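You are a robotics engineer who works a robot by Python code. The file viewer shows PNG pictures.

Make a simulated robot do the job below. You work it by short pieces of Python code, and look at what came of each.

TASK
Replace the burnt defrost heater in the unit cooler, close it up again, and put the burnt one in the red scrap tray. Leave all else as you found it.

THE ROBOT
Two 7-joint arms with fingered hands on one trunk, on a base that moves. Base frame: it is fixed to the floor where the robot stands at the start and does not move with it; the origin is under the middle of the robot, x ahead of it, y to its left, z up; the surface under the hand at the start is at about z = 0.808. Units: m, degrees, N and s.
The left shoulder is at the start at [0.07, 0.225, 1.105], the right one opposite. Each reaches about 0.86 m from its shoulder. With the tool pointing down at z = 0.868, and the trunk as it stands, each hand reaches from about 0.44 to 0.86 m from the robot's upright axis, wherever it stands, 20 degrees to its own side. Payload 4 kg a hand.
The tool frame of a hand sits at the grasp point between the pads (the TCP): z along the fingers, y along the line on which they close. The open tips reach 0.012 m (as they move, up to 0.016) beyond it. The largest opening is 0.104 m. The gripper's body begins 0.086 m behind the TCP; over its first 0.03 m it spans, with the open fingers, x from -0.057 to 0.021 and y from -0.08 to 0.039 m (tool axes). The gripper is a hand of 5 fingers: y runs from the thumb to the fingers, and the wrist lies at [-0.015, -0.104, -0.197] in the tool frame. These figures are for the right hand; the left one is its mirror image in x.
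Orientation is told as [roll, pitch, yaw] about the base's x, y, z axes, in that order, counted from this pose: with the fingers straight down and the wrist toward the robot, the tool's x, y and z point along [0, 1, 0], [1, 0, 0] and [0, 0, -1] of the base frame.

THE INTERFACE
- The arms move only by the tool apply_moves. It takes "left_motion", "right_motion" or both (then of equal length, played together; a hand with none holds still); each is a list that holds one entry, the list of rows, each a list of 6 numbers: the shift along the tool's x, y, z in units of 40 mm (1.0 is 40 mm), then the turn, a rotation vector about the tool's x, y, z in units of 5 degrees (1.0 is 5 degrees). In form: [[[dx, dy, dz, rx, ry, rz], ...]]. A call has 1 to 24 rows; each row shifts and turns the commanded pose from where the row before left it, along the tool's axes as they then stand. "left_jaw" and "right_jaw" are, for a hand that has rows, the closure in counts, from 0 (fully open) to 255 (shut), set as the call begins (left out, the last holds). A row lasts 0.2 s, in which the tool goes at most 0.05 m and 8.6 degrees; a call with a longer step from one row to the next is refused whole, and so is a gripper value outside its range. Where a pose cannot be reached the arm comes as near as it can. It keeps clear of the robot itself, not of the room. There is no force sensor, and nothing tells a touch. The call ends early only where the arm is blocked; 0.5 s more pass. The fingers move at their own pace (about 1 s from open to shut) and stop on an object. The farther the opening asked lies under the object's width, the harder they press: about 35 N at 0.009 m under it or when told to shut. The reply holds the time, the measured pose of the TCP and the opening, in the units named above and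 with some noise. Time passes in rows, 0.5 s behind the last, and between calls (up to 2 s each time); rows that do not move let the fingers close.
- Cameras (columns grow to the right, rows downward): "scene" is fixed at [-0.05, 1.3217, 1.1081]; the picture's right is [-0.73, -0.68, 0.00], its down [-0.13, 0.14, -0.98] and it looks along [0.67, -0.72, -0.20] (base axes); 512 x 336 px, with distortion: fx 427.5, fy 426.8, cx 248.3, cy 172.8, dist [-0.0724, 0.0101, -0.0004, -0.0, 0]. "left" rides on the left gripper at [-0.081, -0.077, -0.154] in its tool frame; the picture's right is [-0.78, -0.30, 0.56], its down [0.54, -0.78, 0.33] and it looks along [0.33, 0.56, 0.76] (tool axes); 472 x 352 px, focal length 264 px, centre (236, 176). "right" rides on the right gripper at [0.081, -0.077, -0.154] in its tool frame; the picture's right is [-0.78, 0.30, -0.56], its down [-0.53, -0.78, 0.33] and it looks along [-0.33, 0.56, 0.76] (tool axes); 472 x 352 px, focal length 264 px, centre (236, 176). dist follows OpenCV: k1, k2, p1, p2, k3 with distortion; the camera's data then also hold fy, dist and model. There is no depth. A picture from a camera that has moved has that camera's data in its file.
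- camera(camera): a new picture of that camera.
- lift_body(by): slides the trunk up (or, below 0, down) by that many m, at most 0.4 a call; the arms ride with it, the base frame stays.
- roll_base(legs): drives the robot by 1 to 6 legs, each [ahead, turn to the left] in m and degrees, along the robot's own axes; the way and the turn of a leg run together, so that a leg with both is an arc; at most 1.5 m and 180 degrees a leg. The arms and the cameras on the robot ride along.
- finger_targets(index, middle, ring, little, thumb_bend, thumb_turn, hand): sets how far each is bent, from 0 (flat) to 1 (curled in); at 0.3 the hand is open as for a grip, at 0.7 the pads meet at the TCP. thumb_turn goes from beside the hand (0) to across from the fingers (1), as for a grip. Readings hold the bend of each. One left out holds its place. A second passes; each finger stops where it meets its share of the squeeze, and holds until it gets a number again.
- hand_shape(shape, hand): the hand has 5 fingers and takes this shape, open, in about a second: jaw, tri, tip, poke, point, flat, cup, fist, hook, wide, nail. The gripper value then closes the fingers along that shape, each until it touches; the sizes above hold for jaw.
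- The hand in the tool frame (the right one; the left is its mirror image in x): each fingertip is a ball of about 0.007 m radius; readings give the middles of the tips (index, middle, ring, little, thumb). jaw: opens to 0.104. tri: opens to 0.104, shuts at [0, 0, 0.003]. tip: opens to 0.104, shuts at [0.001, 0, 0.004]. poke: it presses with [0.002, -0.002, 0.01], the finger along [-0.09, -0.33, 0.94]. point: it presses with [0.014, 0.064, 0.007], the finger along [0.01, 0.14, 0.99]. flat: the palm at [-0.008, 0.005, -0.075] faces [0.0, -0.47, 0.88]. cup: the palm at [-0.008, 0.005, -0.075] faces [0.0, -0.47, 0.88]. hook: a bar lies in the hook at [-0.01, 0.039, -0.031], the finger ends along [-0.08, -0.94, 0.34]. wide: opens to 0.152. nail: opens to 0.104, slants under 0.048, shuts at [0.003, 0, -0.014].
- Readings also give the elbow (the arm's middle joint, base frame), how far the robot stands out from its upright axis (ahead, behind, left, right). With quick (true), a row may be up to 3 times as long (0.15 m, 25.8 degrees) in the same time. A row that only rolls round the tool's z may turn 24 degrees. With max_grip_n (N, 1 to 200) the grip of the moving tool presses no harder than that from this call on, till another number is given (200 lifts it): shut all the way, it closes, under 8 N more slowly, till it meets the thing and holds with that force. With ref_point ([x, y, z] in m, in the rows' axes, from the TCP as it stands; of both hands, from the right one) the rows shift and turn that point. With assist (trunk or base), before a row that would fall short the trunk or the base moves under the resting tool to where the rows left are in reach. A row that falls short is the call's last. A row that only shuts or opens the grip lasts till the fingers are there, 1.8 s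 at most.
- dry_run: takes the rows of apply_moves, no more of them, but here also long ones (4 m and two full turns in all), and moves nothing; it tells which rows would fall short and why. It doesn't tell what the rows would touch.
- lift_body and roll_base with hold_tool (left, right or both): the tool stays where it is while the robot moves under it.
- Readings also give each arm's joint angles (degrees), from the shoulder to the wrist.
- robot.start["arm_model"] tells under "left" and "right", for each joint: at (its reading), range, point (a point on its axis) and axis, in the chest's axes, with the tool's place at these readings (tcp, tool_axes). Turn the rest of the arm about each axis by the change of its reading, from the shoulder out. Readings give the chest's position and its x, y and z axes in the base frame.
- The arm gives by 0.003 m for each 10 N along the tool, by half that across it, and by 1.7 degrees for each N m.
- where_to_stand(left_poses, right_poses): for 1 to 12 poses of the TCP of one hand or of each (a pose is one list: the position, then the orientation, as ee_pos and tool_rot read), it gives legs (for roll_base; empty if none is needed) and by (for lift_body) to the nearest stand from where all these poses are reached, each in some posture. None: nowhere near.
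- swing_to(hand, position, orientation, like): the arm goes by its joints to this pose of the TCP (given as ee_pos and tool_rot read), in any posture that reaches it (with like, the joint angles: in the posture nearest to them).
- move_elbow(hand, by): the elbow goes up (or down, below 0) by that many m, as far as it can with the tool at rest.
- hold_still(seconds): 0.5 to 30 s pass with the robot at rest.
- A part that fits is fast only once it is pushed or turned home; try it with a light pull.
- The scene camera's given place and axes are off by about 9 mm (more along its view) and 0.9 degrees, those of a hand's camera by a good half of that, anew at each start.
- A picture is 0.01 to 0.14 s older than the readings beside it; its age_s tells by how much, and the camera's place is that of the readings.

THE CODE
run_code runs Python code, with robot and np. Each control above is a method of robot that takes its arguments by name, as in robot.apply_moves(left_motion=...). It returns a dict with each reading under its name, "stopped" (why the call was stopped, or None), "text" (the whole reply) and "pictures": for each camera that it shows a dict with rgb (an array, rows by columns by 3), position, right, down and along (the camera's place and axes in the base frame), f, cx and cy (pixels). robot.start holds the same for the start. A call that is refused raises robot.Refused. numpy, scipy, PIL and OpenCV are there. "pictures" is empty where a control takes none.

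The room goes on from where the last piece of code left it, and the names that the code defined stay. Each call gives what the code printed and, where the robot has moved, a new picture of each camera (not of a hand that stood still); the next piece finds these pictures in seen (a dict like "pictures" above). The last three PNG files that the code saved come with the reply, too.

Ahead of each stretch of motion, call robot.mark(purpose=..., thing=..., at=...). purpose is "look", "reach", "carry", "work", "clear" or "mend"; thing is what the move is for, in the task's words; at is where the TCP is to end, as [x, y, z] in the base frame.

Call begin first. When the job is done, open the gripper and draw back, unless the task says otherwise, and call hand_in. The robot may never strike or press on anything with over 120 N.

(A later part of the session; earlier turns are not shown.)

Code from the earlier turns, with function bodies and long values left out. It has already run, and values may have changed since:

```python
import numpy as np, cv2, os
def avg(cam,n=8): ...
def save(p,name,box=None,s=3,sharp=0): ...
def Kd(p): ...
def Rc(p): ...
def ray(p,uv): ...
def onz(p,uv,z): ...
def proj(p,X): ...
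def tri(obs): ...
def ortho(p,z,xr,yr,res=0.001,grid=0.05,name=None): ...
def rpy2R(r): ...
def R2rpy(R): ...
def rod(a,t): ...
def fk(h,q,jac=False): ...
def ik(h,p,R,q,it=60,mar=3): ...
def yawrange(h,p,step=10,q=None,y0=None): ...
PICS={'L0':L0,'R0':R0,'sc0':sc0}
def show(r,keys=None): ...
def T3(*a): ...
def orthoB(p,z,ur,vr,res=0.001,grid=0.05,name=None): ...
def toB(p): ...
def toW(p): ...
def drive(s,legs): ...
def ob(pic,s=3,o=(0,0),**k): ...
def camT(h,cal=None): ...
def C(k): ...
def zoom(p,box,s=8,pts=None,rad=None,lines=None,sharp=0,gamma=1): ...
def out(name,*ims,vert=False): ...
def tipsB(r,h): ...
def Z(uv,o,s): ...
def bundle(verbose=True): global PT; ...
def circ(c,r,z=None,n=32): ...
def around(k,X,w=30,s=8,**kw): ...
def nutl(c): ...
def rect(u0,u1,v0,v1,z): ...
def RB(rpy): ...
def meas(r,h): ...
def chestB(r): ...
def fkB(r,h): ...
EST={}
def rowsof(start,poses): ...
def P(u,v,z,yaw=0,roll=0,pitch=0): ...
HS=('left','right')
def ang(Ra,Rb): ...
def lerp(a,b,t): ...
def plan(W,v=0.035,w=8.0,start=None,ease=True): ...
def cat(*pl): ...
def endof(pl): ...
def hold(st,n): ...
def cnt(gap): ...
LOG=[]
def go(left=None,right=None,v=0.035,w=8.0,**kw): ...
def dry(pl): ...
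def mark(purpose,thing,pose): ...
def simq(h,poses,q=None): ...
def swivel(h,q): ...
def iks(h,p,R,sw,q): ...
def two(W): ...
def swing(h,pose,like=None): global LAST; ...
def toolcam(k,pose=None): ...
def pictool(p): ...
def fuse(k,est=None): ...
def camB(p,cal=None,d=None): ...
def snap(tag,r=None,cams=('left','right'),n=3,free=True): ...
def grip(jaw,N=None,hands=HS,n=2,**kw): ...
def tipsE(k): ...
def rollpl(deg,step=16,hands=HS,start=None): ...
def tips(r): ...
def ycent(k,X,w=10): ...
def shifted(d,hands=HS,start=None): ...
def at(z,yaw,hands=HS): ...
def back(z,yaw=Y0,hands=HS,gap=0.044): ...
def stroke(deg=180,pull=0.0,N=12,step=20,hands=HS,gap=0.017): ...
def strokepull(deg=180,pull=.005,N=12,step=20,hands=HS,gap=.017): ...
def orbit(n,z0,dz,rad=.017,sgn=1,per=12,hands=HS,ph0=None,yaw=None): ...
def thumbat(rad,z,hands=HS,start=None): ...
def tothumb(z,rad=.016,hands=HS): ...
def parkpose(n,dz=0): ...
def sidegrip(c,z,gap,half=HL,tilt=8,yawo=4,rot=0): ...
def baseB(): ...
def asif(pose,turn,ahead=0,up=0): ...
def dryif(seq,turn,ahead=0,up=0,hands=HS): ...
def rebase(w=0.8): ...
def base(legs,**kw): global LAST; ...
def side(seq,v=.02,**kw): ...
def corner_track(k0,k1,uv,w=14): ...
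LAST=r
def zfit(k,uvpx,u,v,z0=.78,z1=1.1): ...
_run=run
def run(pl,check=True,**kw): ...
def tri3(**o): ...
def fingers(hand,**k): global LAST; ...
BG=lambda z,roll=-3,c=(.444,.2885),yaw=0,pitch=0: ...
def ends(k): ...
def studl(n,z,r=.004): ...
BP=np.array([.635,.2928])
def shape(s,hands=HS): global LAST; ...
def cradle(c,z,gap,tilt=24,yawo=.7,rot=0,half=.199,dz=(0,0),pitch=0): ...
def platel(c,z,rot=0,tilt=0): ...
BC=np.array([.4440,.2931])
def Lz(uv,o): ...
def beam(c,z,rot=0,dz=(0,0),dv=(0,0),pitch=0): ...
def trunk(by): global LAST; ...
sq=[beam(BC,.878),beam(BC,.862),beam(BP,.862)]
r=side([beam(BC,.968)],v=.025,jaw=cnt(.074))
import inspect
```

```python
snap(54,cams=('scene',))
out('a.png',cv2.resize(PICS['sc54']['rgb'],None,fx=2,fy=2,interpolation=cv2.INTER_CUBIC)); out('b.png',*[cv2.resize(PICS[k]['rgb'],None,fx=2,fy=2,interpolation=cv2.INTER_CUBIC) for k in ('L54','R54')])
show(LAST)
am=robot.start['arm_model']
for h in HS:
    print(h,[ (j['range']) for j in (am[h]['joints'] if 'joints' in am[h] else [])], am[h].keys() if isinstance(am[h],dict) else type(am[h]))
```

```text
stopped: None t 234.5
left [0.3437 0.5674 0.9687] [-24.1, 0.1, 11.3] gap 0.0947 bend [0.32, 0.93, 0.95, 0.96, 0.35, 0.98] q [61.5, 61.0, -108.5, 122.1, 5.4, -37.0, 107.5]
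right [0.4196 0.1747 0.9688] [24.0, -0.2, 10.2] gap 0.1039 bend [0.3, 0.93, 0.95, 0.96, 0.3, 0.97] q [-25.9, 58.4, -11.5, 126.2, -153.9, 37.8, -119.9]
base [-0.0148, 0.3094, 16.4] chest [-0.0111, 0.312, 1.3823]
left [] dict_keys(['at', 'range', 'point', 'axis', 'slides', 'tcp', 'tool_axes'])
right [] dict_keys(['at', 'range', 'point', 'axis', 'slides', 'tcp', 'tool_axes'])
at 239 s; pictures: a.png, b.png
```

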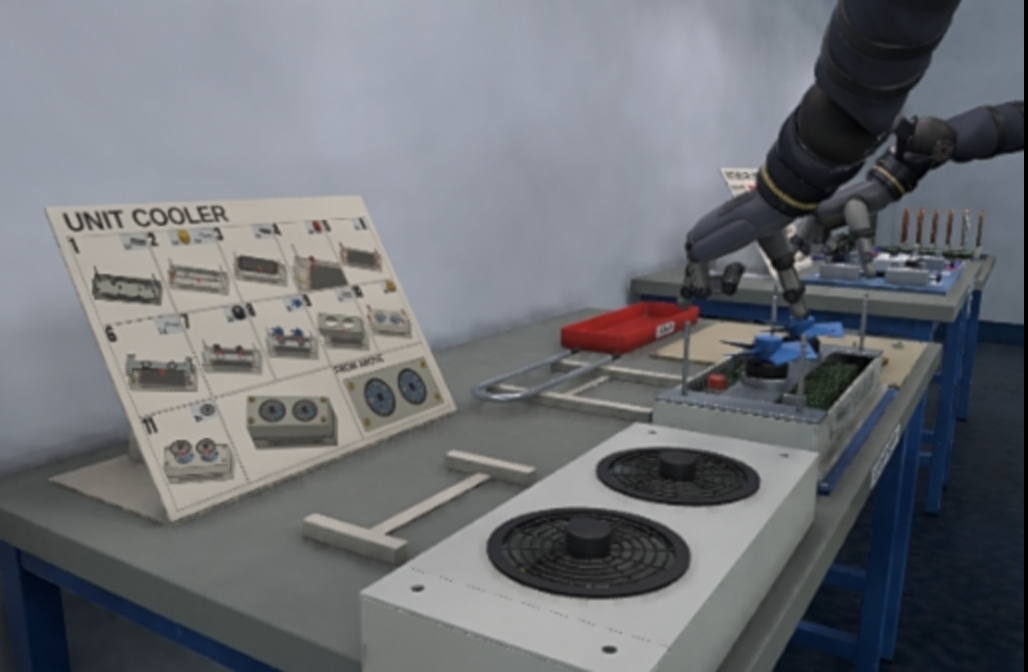

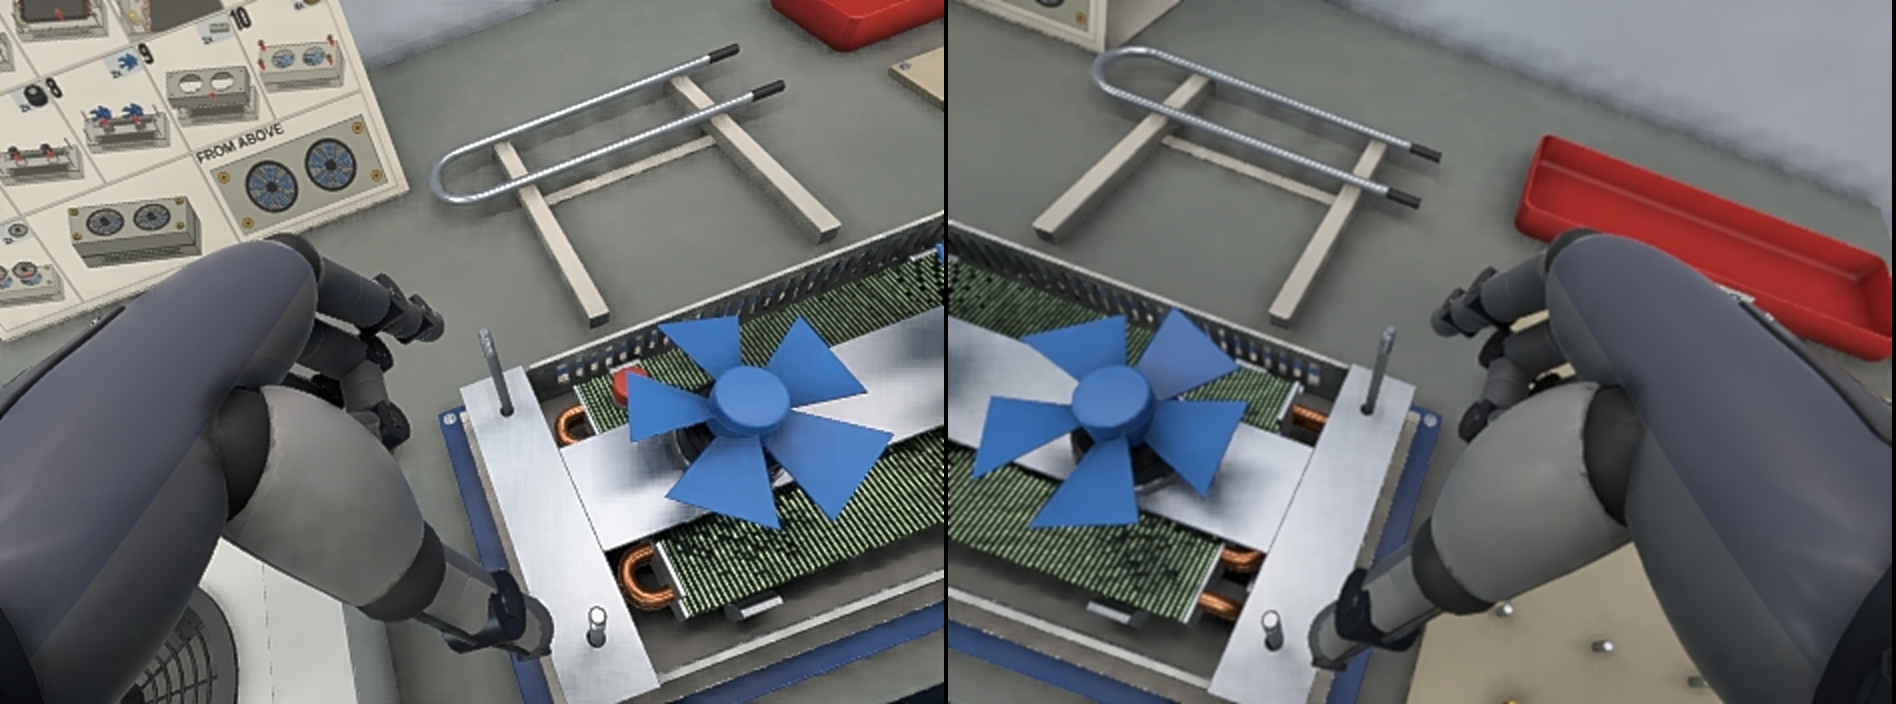

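```python
for h in HS: print(h,am[h]['range'],am[h]['at'],am[h]['slides'])
for i in range(0,len(LOG),max(1,len(LOG)//25)):
    e,r=LOG[i]; print(i,r.get('t'),np.round(e['right'][0],3),np.round(R2rpy(e['right'][1])),r['right_joint angles'],'|',r['left_joint angles'],r['chest position'][2])
BC=np.array([0.4440,0.2931]); BP=np.array([0.635,0.2928])
seq=[beam(BC,.968),beam(BC,.862),beam(BC,.975),beam(BP,.975),beam(BP,.82)]
for turn,ahead,up in [(-5.4,-.09,0),(-5.4,-.09,-.1),(-5.4,-.09,-.2),(-5.4,-.13,-.2),(-5.4,-.05,-.1)]:
    print(up,end=' '); dryif(seq,turn,ahead,up)
```

```text
left [[-66.0, 170.0], [-23.0, 147.0], [-147.0, 147.0], [2.0, 144.0], [-164.0, 164.0], [-115.0, 115.0], [-172.0, 172.0]] [-3.49, 64.24, 49.06, 135.06, 79.91, -107.38, 25.18] [False, False, False, False, False, False, False]
right [[-66.0, 170.0], [-23.0, 147.0], [-147.0, 147.0], [2.0, 144.0], [-164.0, 164.0], [-115.0, 115.0], [-172.0, 172.0]] [100.57, 14.07, -79.2, 93.52, -115.39, 95.03, -104.13] [False, False, False, False, False, False, False]
0 15.6 [0.385 0.114 1.   ] [   0.    0. -150.] [107.7, 24.9, -123.9, 94.5, -55.9, 96.2, 28.1] | [-3.3, 64.1, 48.8, 135.0, 79.7, -107.4, 25.1] 1.2455
2 23.0 [0.384 0.115 0.94 ] [   0.    0. -150.] [101.6, 23.6, -125.5, 92.6, -60.2, 91.2, 27.9] | [64.9, 41.6, -72.3, 91.6, 108.0, -98.6, -100.1] 1.2443
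4 27.8 [0.384 0.115 0.94 ] [-0. -0. 30.] [97.8, 62.3, -122.2, 131.6, -139.3, 44.5, -118.9] | [45.2, 41.8, -64.6, 131.8, 22.3, -113.0, 95.2] 1.2434
6 31.3 [0.384 0.115 0.941] [  -0.    0. -150.] [91.7, 28.5, -110.8, 92.5, -69.4, 101.0, 32.1] | [67.8, 42.6, -76.4, 92.0, 109.9, -96.5, -100.7] 1.2432
8 36.0 [0.384 0.115 0.941] [ 0. -0. 30.] [97.5, 62.0, -122.4, 131.4, -139.6, 44.5, -118.6] | [50.0, 43.4, -70.4, 131.8, 25.0, -111.1, 99.6] 1.2449
10 40.6 [0.385 0.115 0.941] [   0.    0. -150.] [92.0, 28.3, -111.4, 92.6, -69.3, 100.8, 32.1] | [71.3, 43.0, -81.6, 92.0, 112.3, -93.6, -101.9] 1.2457
12 44.8 [0.385 0.115 0.945] [-0. -0. 30.] [98.3, 61.8, -122.7, 131.7, -139.3, 44.8, -118.4] | [55.1, 44.4, -75.5, 131.8, 28.2, -109.7, 103.3] 1.2462
14 49.6 [0.384 0.115 0.942] [   0.    0. -150.] [92.4, 28.1, -111.8, 92.3, -68.5, 100.6, 32.3] | [73.7, 43.1, -84.9, 91.8, 114.4, -92.5, -102.7] 1.2444
16 57.1 [0.384 0.115 0.942] [   0.    0. -150.] [93.0, 27.9, -113.1, 92.3, -68.1, 99.6, 31.6] | [74.1, 43.0, -85.9, 91.5, 114.6, -92.0, -103.0] 1.2453
18 65.4 [0.384 0.115 0.942] [   0.    0. -150.] [92.2, 28.4, -111.9, 92.6, -69.0, 100.2, 31.6] | [76.1, 43.5, -88.7, 92.2, 115.5, -90.0, -103.1] 1.2449
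20 73.4 [0.384 0.115 0.943] [   0.    0. -150.] [92.6, 28.1, -112.3, 92.4, -68.5, 100.1, 31.9] | [77.8, 43.2, -90.9, 91.7, 117.2, -89.7, -104.0] 1.2447
22 82.1 [0.36  0.101 0.944] [   0.    0. -150.] [93.7, 32.3, -112.6, 99.4, -68.8, 99.4, 34.5] | [77.6, 44.7, -90.4, 98.3, 116.8, -87.2, -99.4] 1.2418
24 85.3 [0.384 0.115 0.949] [  -0.    0. -150.] [93.0, 28.4, -111.7, 92.8, -68.3, 100.9, 31.9] | [78.6, 43.7, -90.8, 92.7, 117.3, -89.6, -103.3] 1.2428
26 92.9 [0.358 0.1   0.944] [   0.    0. -150.] [91.3, 32.7, -111.4, 99.3, -70.8, 99.6, 34.7] | [74.8, 44.3, -88.7, 98.3, 114.4, -87.1, -99.0] 1.2537
28 98.2 [0.384 0.115 0.95 ] [  -0.   -0. -150.] [91.1, 28.7, -110.2, 92.5, -69.8, 101.5, 32.2] | [75.5, 43.3, -87.6, 92.2, 115.1, -90.7, -102.9] 1.2526
30 104.0 [ 0.385 -0.075  0.82 ] [   0.    0. -150.] [82.1, 45.3, -120.3, 82.7, -85.7, 90.2, 7.6] | [61.6, 50.2, -84.7, 61.6, 119.6, -46.7, -69.9] 1.2457
32 108.9 [0.504 0.115 0.941] [   0.    0. -150.] [89.9, 13.5, -113.7, 54.9, -70.1, 107.2, 9.0] | [78.8, 24.6, -88.0, 52.6, 114.8, -101.5, -121.1] 1.2458
34 115.4 [0.527 0.128 0.94 ] [ 0. -0. 30.] [99.7, 44.3, -123.5, 101.3, -117.1, 31.4, -134.4] | [74.0, 39.8, -89.1, 103.2, 38.7, -87.2, 96.7] 1.2489
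36 126.0 [0.531 0.131 0.944] [ 0.  0. 30.] [101.8, 43.7, -124.6, 101.2, -114.8, 31.2, -135.2] | [75.1, 39.9, -88.7, 102.9, 40.0, -87.7, 96.0] 1.2438
38 132.7 [0.504 0.115 0.945] [ 0.  0. 30.] [102.4, 48.6, -125.0, 107.1, -119.0, 32.5, -133.1] | [73.3, 39.5, -87.6, 108.3, 38.5, -92.3, 99.4] 1.2463
40 137.1 [ 0.385 -0.015  0.978] [0. 0. 0.] [105.1, 82.5, -121.6, 134.6, -135.0, 57.7, -113.1] | [78.9, 60.4, -87.2, 96.3, 78.9, -46.9, 8.2] 1.2468
42 141.9 [ 0.385 -0.015  0.821] [0. 0. 0.] [95.4, 77.8, -125.9, 129.8, -149.8, 51.0, -102.4] | [72.2, 57.9, -90.5, 91.8, 75.1, -37.9, 7.7] 1.156
44 147.8 [0.443 0.073 0.907] [ 8.  0. -4.] [101.3, 89.5, -115.5, 136.7, -135.7, 61.7, -98.8] | [79.7, 44.0, -88.8, 114.5, 49.7, -65.2, 70.7] 1.1578
46 151.4 [0.443 0.089 0.917] [ 8.  0. -4.] [102.1, 86.4, -113.4, 137.5, -133.3, 65.6, -97.2] | [81.8, 42.1, -89.1, 115.4, 50.6, -67.3, 73.1] 1.1549
48 163.6 [0.445 0.093 1.022] [ 8.  0. -4.] [114.0, 85.4, -101.7, 136.8, -112.3, 78.7, -105.4] | [92.4, 41.3, -82.7, 114.6, 64.4, -75.7, 69.4] 1.158
50 172.6 [0.425 0.583 0.847] [ 8.  0. -4.] [77.0, -9.7, -96.1, 75.8, -138.7, 88.0, -69.1] | [68.7, 56.9, -71.2, 37.2, 111.4, -54.4, -38.9] 1.1554
52 179.2 [0.44 0.37 1.04] [0. 0. 0.] [102.9, 24.4, -88.6, 114.5, -112.8, 99.3, -78.9] | [92.6, 59.1, -80.6, 108.4, 73.2, -70.2, 37.4] 1.1579
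54 194.6 [0.478 0.03  1.   ] [ 6.  0. -2.] [97.1, 92.7, -88.5, 140.5, -112.0, 70.7, -118.8] | [80.3, 10.9, -102.3, 122.0, 37.9, -93.0, 109.8] 1.1602
56 200.8 [0.478 0.03  1.   ] [ 6. -0. -2.] [97.1, 92.7, -88.5, 140.5, -112.0, 70.7, -118.6] | [80.4, 11.3, -101.5, 122.3, 38.9, -92.8, 109.2] 1.1613
58 207.9 [0.478 0.03  1.   ] [ 6. -0. -2.] [97.0, 92.7, -88.6, 140.6, -112.1, 70.6, -118.6] | [81.2, 13.2, -98.3, 124.4, 40.5, -92.6, 109.1] 1.1616
60 213.4 [0.478 0.03  1.   ] [ 6. -0. -2.] [97.9, 92.5, -87.6, 140.3, -110.6, 71.8, -119.1] | [81.2, 11.2, -100.7, 122.5, 40.3, -93.3, 109.5] 1.1537
62 226.4 [0.444 0.079 0.862] [24.  0. -1.] [-23.4, 64.7, -18.5, 122.5, -158.5, 31.2, -110.7] | [58.2, 62.0, -107.1, 119.1, 3.0, -33.4, 107.7] 1.2929
64 230.4 [0.444 0.093 0.878] [24.  0. -1.] [-26.1, 58.7, -11.4, 126.5, -154.0, 37.9, -119.5] | [61.8, 61.0, -108.6, 122.2, 5.6, -37.0, 107.5] 1.2919
0 turn -5.4 ahead -0.09: right hand would fall short: row 6 (row 6: joint 5 at its end (1 is at the shoulder); short by 0.038 m and 0.0 degrees; another posture of the arm reaches the last pose; with assist the robot looks for a place from which the rows are in reach)
-0.1 turn -5.4 ahead -0.09: every row is in reach
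-0.2 turn -5.4 ahead -0.09: every row is in reach
-0.2 turn -5.4 ahead -0.13: every row is in reach
-0.1 turn -5.4 ahead -0.05: every row is in reach
at 242 s; pictures: scene
```

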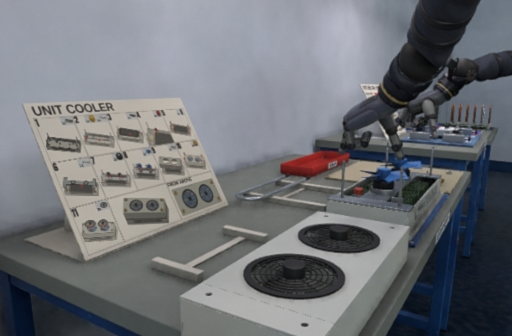

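```python
tg=beam(BC,.862)
mark('reach','fan bridge',tg['left'])
r=base([[-.09,-5.4]],hold_tool='both'); show(r)
try:
    r=side([beam(BC,.966)],v=.02,jaw=cnt(.074),max_grip_n=30); show(r); tips(r)
except RuntimeError as e: print(e)
```

```text
l [0.4461 0.4937 0.9699] err [0. 0. 0.]
r [0.4451 0.0933 0.969 ] err [0. 0. 0.]
base [-0.0416  0.3039  1.3823] 0.02 None
stopped: None t 244.7
left [0.3447 0.5692 0.9699] [-23.9, 0.0, 11.9] gap 0.0957 bend [0.31, 0.93, 0.95, 0.96, 0.35, 0.98] q [67.3, 60.2, -108.5, 111.0, 15.6, -30.4, 104.5]
right [0.4194 0.1758 0.969 ] [24.2, -0.1, 10.4] gap 0.1039 bend [0.3, 0.93, 0.95, 0.96, 0.3, 0.97] q [7.6, 48.9, -29.9, 110.0, -140.6, 45.9, -134.4]
base [-0.0999, 0.288, 11.0] chest [-0.0983, 0.2906, 1.3821]
l [0.4422 0.4415 0.9656] [0.1 0.1 0.2] err mm [-1.8 -0.1 -0.4] [0.1 0.1 0.2] gap 0.0728 bend [0.41, 0.93, 0.95, 0.96, 0.42]
r [0.4431 0.1442 0.9673] [-0.2 -0.2  0. ] err mm [-0.9 -0.4  1.3] [-0.2 -0.2 -0. ] gap 0.0769 bend [0.42, 0.93, 0.95, 0.96, 0.4]
stopped: None t 246.6
left [0.3507 0.5171 0.9656] [0.1, 0.1, 11.1] gap 0.0728 bend [0.41, 0.93, 0.95, 0.96, 0.42, 0.99] q [72.0, 40.8, -111.2, 113.0, 22.1, -66.2, 97.7]
right [0.4078 0.2254 0.9673] [-0.2, -0.2, 10.9] gap 0.0769 bend [0.42, 0.93, 0.95, 0.96, 0.4, 0.99] q [39.8, 45.0, -71.8, 113.8, -164.0, 71.8, -108.5]
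base [-0.0999, 0.288, 11.0] chest [-0.0995, 0.2906, 1.3829]
   l tips mm [[-0.1, 44.4, 4.7], [8.4, -3.7, -46.8], [0.0, -45.1, 3.8]]
   r tips mm [[-0.3, 42.9, 4.0], [-9.1, -3.8, -46.3], [0.5, -44.9, 3.0]]
at 247 s; pictures: scene, right, left
```

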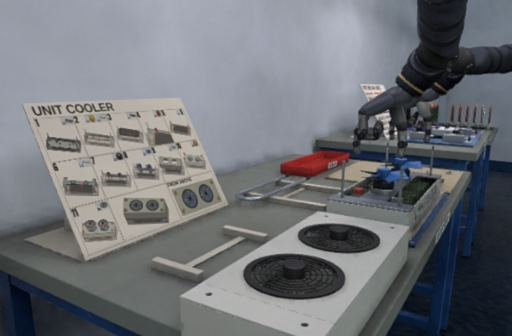

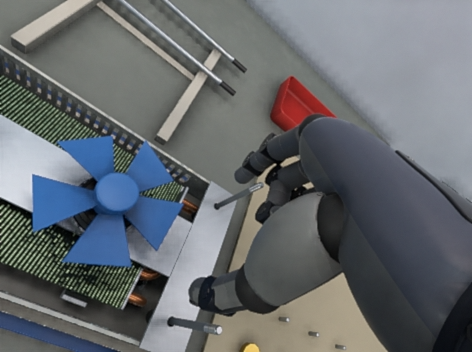

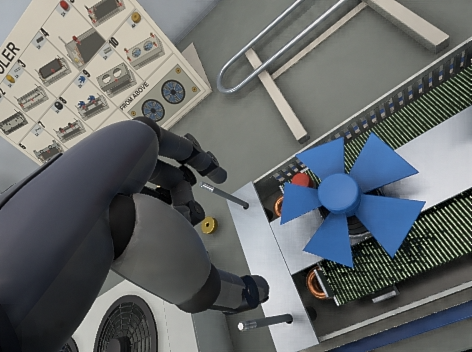

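```python
snap(55)
ims=[]
for k,h in (('L55','left'),('R55','right')):
    T=tipsE(k)[[0,4]].copy(); print(h,T); T[:,2]=.859
    vv=T[0,1]
    L=[circ([t[0],t[1],.862],.0075,n=20) for t in T]+platel(BC,.863)
    ims.append(around(k,np.array([.444,vv,.862]),w=90,s=5,lines=L))
out('a.png',*ims)
```

```text
left [[0.4861 0.4417 0.9609]
 [0.3966 0.4415 0.962 ]]
right [[0.4863 0.1443 0.9631]
 [0.3985 0.1451 0.9637]]
at 247 s; pictures: a.png
```

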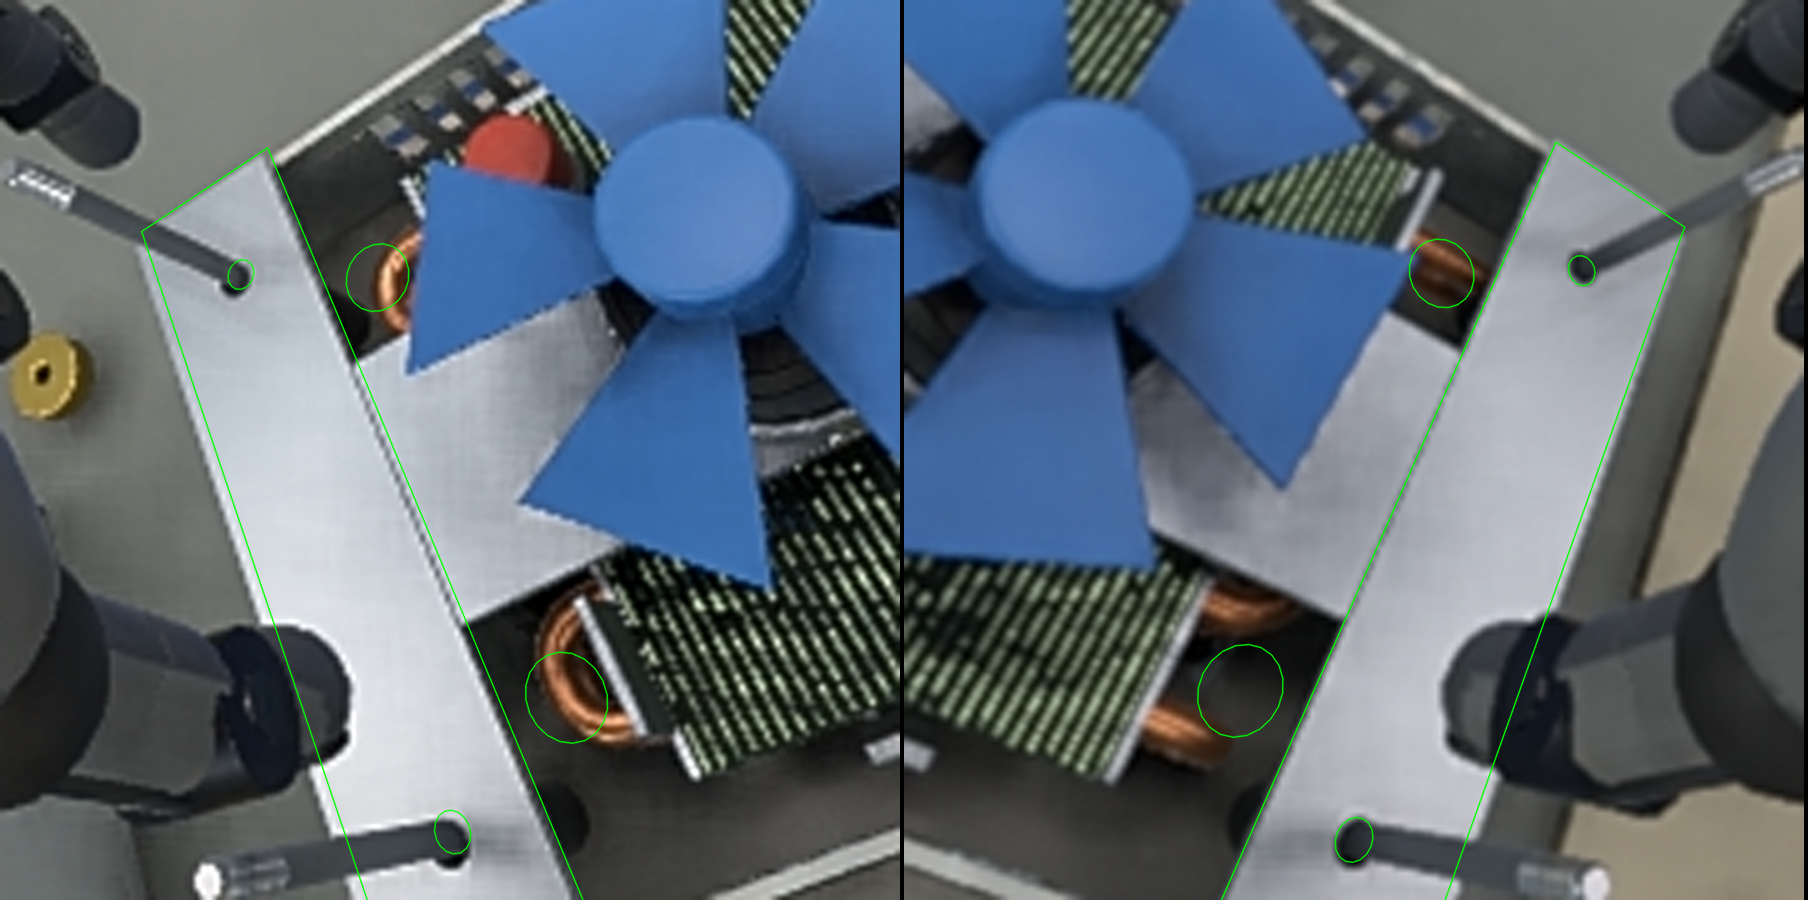

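```python
r=trunk(-.072); rebase(.5); snap(56); show(r)
ims=[]
for k,h in (('L56','left'),('R56','right')):
    T=tipsE(k)[[0,4]].copy(); print(h,T)
    vv=T[0,1]
    L=[circ([t[0],t[1],.862],.0075,n=20) for t in T]+platel(BC,.863)
    ims.append(around(k,np.array([.444,vv,.872]),w=110,s=4,lines=L,pts=T))
out('a.png',*ims)
```

```text
l [0.4436 0.4417 0.8939] err [ 0.1  0.1 -0. ]
r [0.444  0.145  0.8937] err [ 0.3  0.4 -0.6]
chest 1.3829 -> 1.3098 None
stopped: None t 248.0
left [0.3521 0.5176 0.8939] [0.0, 0.1, 11.2] gap 0.0728 bend [0.41, 0.93, 0.95, 0.96, 0.42, 0.99] q [72.8, 40.6, -111.9, 113.1, 22.4, -65.9, 98.2]
right [0.4086 0.2263 0.8937] [-0.2, -0.2, 10.9] gap 0.0769 bend [0.41, 0.93, 0.95, 0.96, 0.4, 0.99] q [40.3, 45.2, -72.2, 113.9, -163.6, 71.7, -108.4]
base [-0.0999, 0.288, 11.0] chest [-0.0974, 0.2901, 1.3098]
left [[0.488  0.4412 0.8894]
 [0.3985 0.441  0.8904]]
right [[0.4873 0.1442 0.8903]
 [0.3995 0.145  0.891 ]]
at 248 s; pictures: scene, right, left, a.png
```

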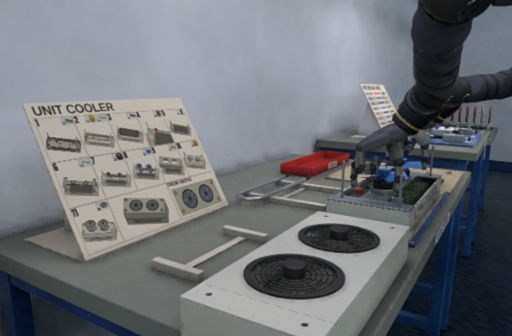

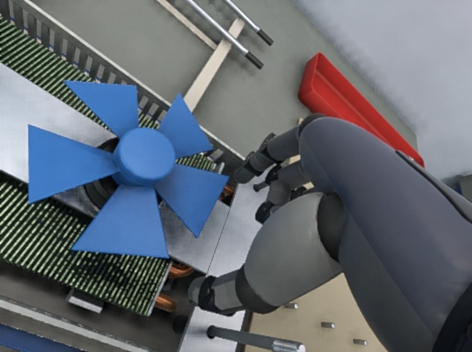

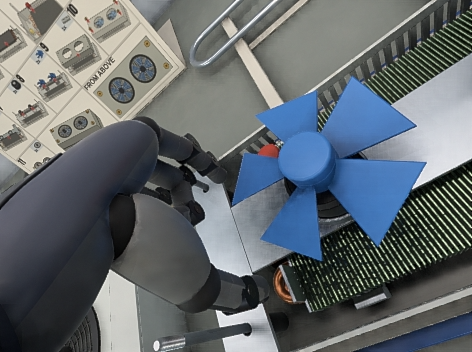

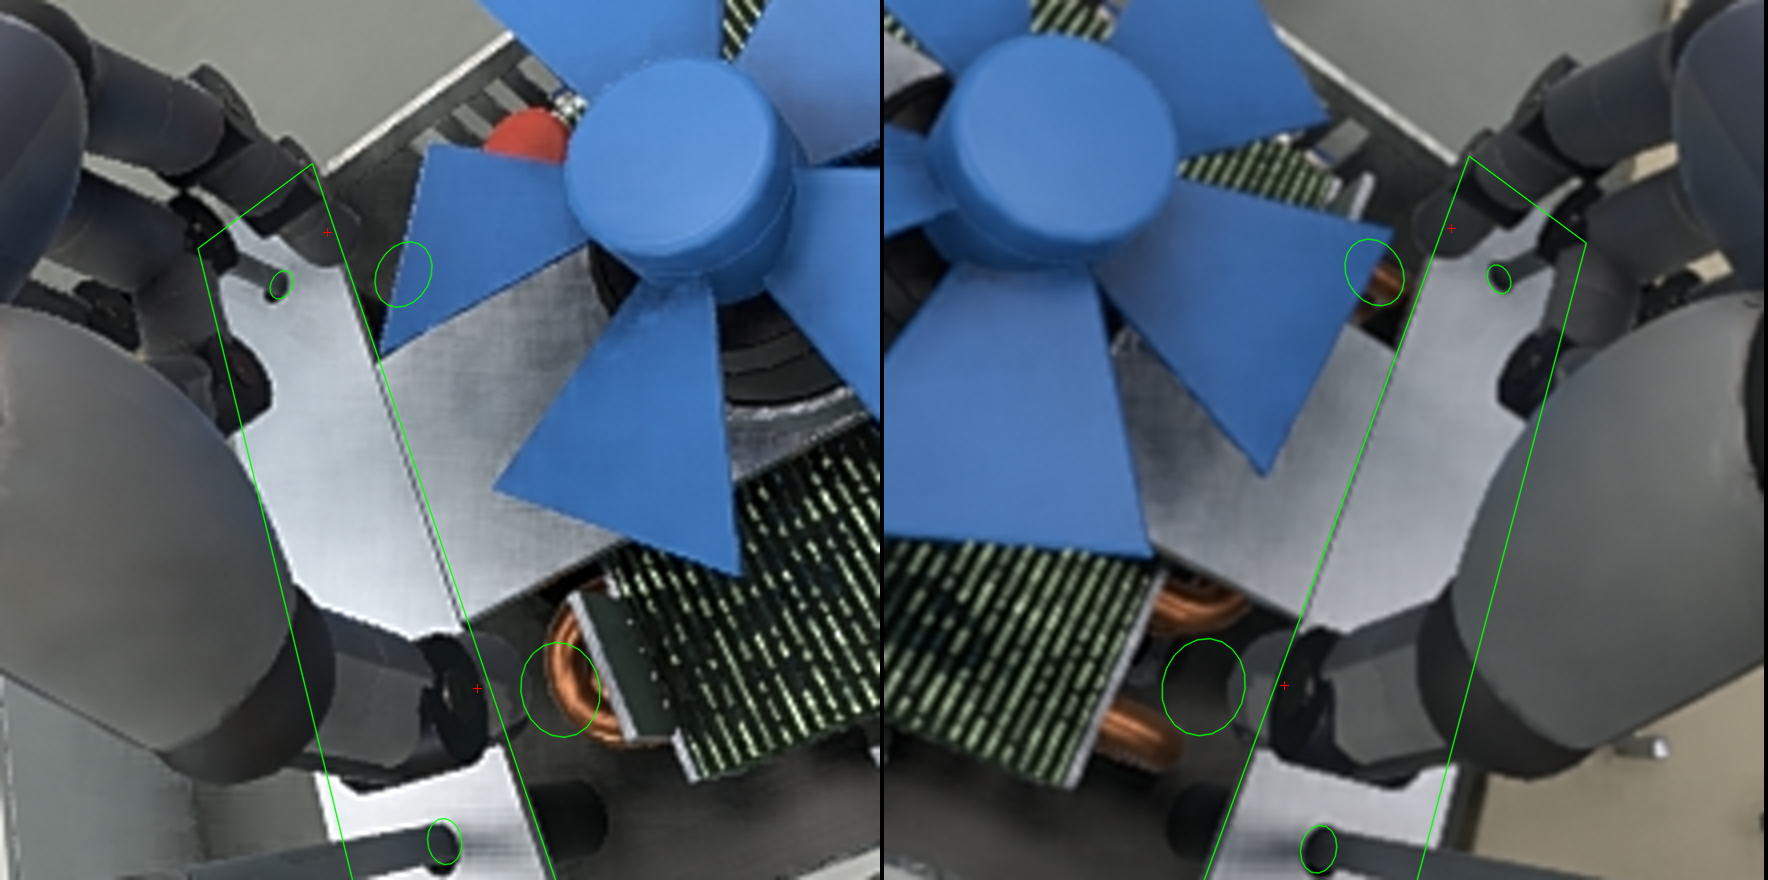

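```python
r=trunk(-.0315); rebase(.5); tips(r); snap(57)
for k,h in (('L57','left'),('R57','right')): print(h,tipsE(k)[[0,4]])
r=grip(cnt(.040),N=28,n=3); tips(r); snap(58,free=False)
ims=[]
for k,h in (('L58','left'),('R58','right')):
    T=tipsE(k)[[0,4]].copy(); print(h,T)
    vv=T[0,1]
    ims.append(around(k,np.array([.444,vv,.872]),w=110,s=4,lines=platel(BC,.863),pts=T))
out('a.png',*ims)
```

```text
l [0.4426 0.4419 0.8617] err [-0.9  0.2 -0.7]
r [0.4446 0.1442 0.8638] err [ 0.7 -0.5  1.3]
chest 1.3098 -> 1.2808 None
   l tips mm [[-0.1, 44.4, 4.7], [8.4, -3.7, -46.8], [0.0, -45.1, 3.8]]
   r tips mm [[-0.3, 42.9, 4.0], [-9.1, -3.8, -46.3], [0.5, -44.9, 3.0]]
left [[0.4872 0.4414 0.8578]
 [0.3977 0.4412 0.8588]]
right [[0.4873 0.1444 0.8602]
 [0.3995 0.1452 0.8608]]
l [0.4424 0.4419 0.8613] [0.  0.2 0.2] err mm [-0.7  0.2 -0.8] [-0.   0.1  0. ] gap 0.0385 bend [0.54, 0.95, 0.97, 0.98, 0.55]
r [0.4438 0.1445 0.8619] [-0.2 -0.2  0.1] err mm [-0.4  0.  -1.3] [-0.  -0.   0.1] gap 0.0413 bend [0.56, 0.97, 0.99, 1.0, 0.53]
   l tips mm [[0.2, 27.1, 4.1], [9.0, -4.3, -50.2], [0.6, -28.1, 2.8]]
   r tips mm [[0.8, 25.7, 3.8], [-9.0, -4.3, -53.8], [0.9, -28.7, 3.4]]
left [[0.4695 0.4414 0.8584]
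 [0.4143 0.4416 0.8598]]
right [[0.4696 0.1445 0.8589]
 [0.4152 0.1446 0.8591]]
at 252 s; pictures: scene, right, left, a.png
```

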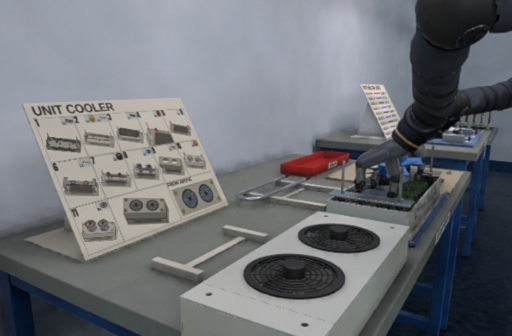

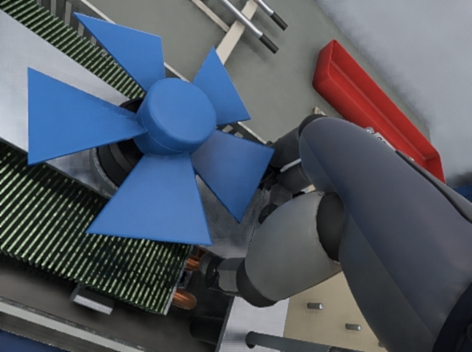

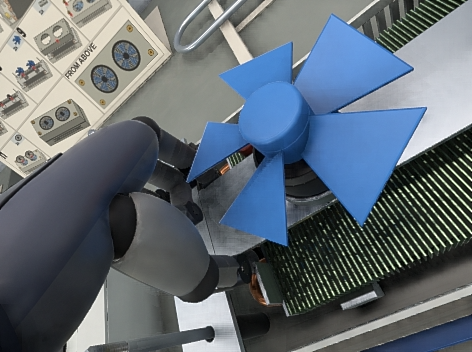

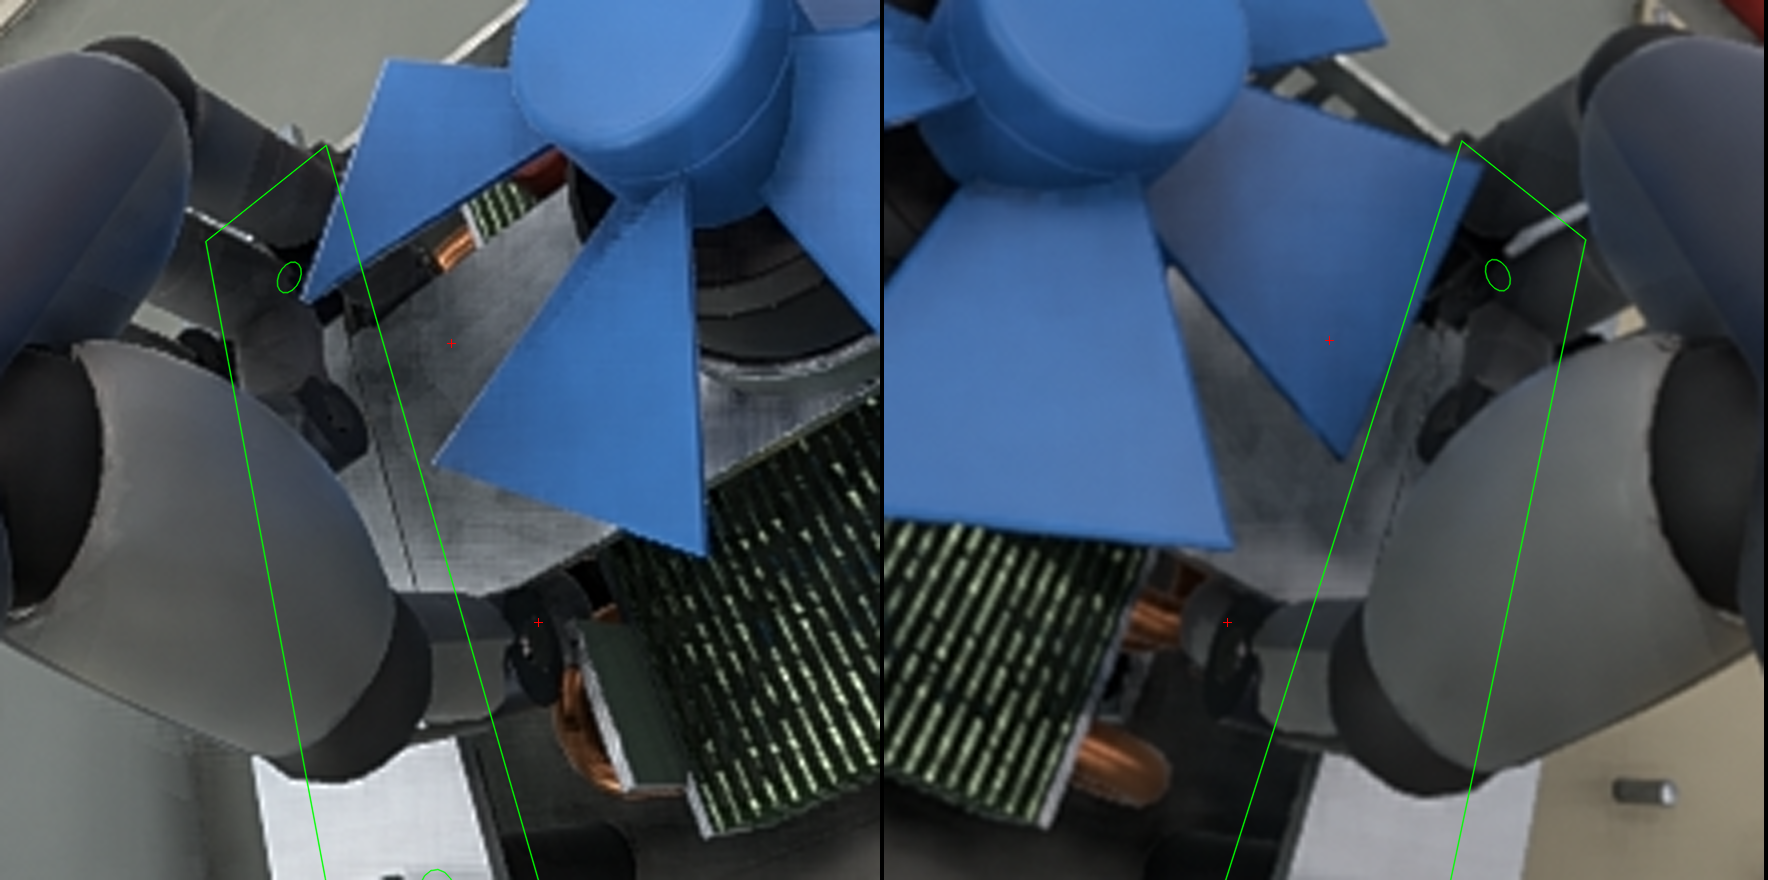

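```python
ims=[]
for k,h,vv in (('L58','left',.44),('R58','right',.145)):
    ims.append(zoom(C(k),(120,130,340,352) if h=='left' else (132,130,352,352),4,lines=platel(BC,.872),gamma=.7))
out('a.png',*ims)
snap(58,cams=('scene',))
out('b.png',zoom(C('sc54'),(320,130,460,230),6,lines=platel(BC,.863)),zoom(C('sc58'),(320,130,460,230),6,lines=platel(BC,.872)))
```

```text
at 252 s; pictures: a.png, b.png
```

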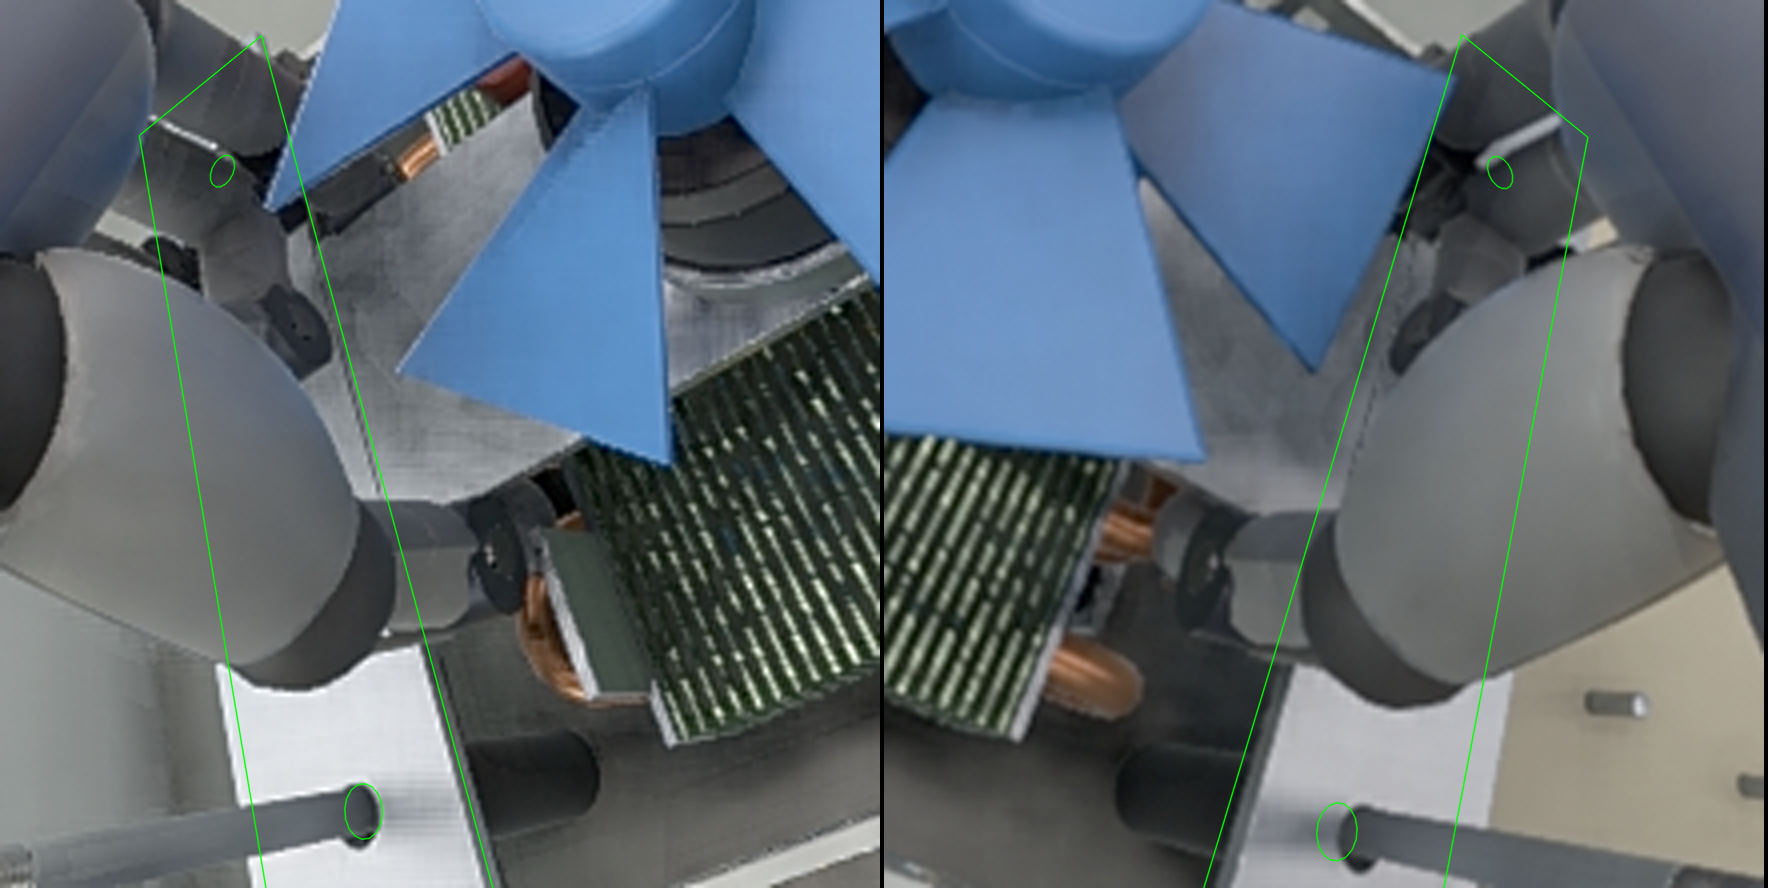

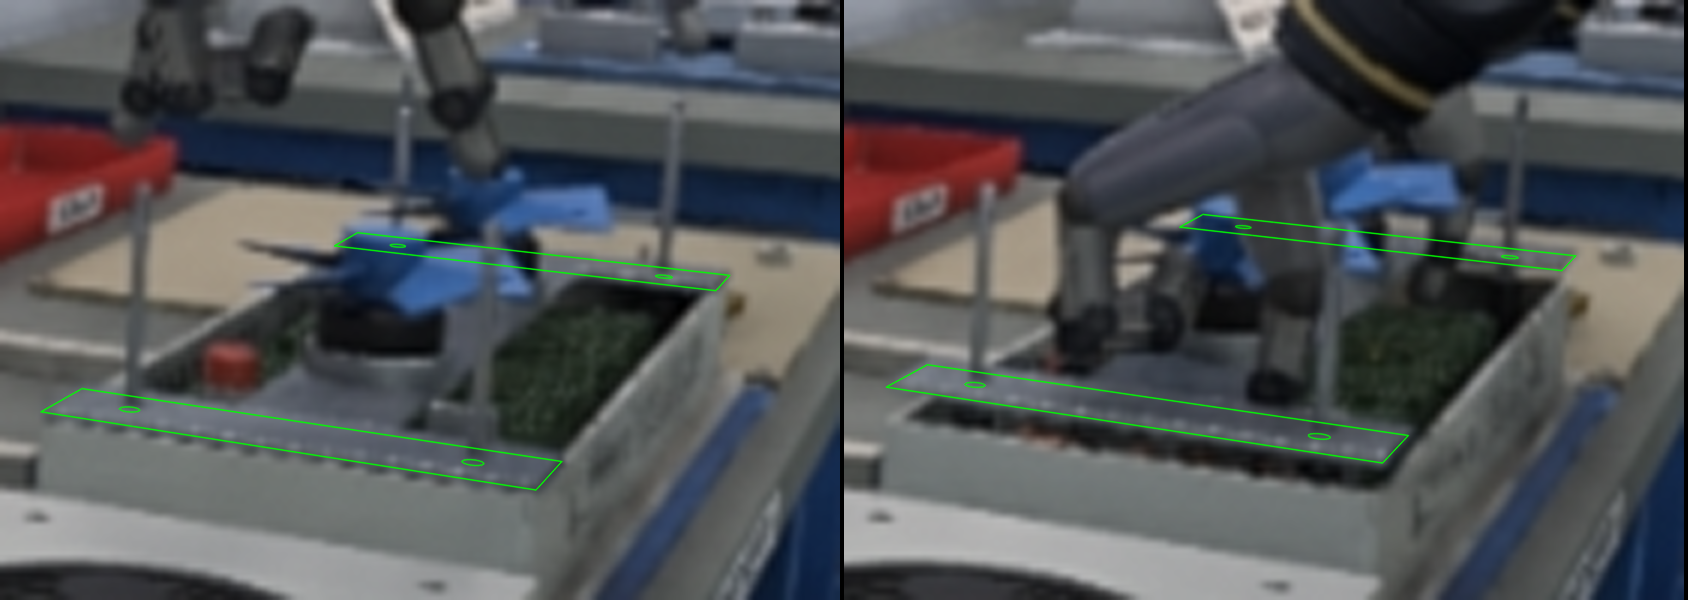

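```python
mark('carry','fan bridge',beam(BP,.812)['left'])
r=trunk(.04); rebase(.5); tips(r); snap(59,cams=('left','right','scene'),free=False)
ims=[]
for k,h,vv in (('L59','left',.44),('R59','right',.145)):
    ims.append(zoom(C(k),(120,130,340,352) if h=='left' else (132,130,352,352),4,lines=platel(BC,.912),gamma=.7))
out('a.png',*ims)
out('b.png',zoom(C('sc59'),(320,110,460,230),6,lines=platel(BC,.912)))
```

```text
l [0.4428 0.4416 0.9025] err [-0.3 -0.1  0.4]
r [0.4437 0.1441 0.9027] err [-0.6 -0.4 -0.5]
chest 1.2811 -> 1.3181 None
   l tips mm [[0.6, 25.6, 4.1], [8.8, -3.5, -52.1], [0.6, -28.1, 2.8]]
   r tips mm [[0.8, 25.7, 3.8], [-8.9, -2.3, -57.6], [0.4, -29.4, 2.8]]
at 253 s; pictures: scene, right, left, a.png, b.png
```

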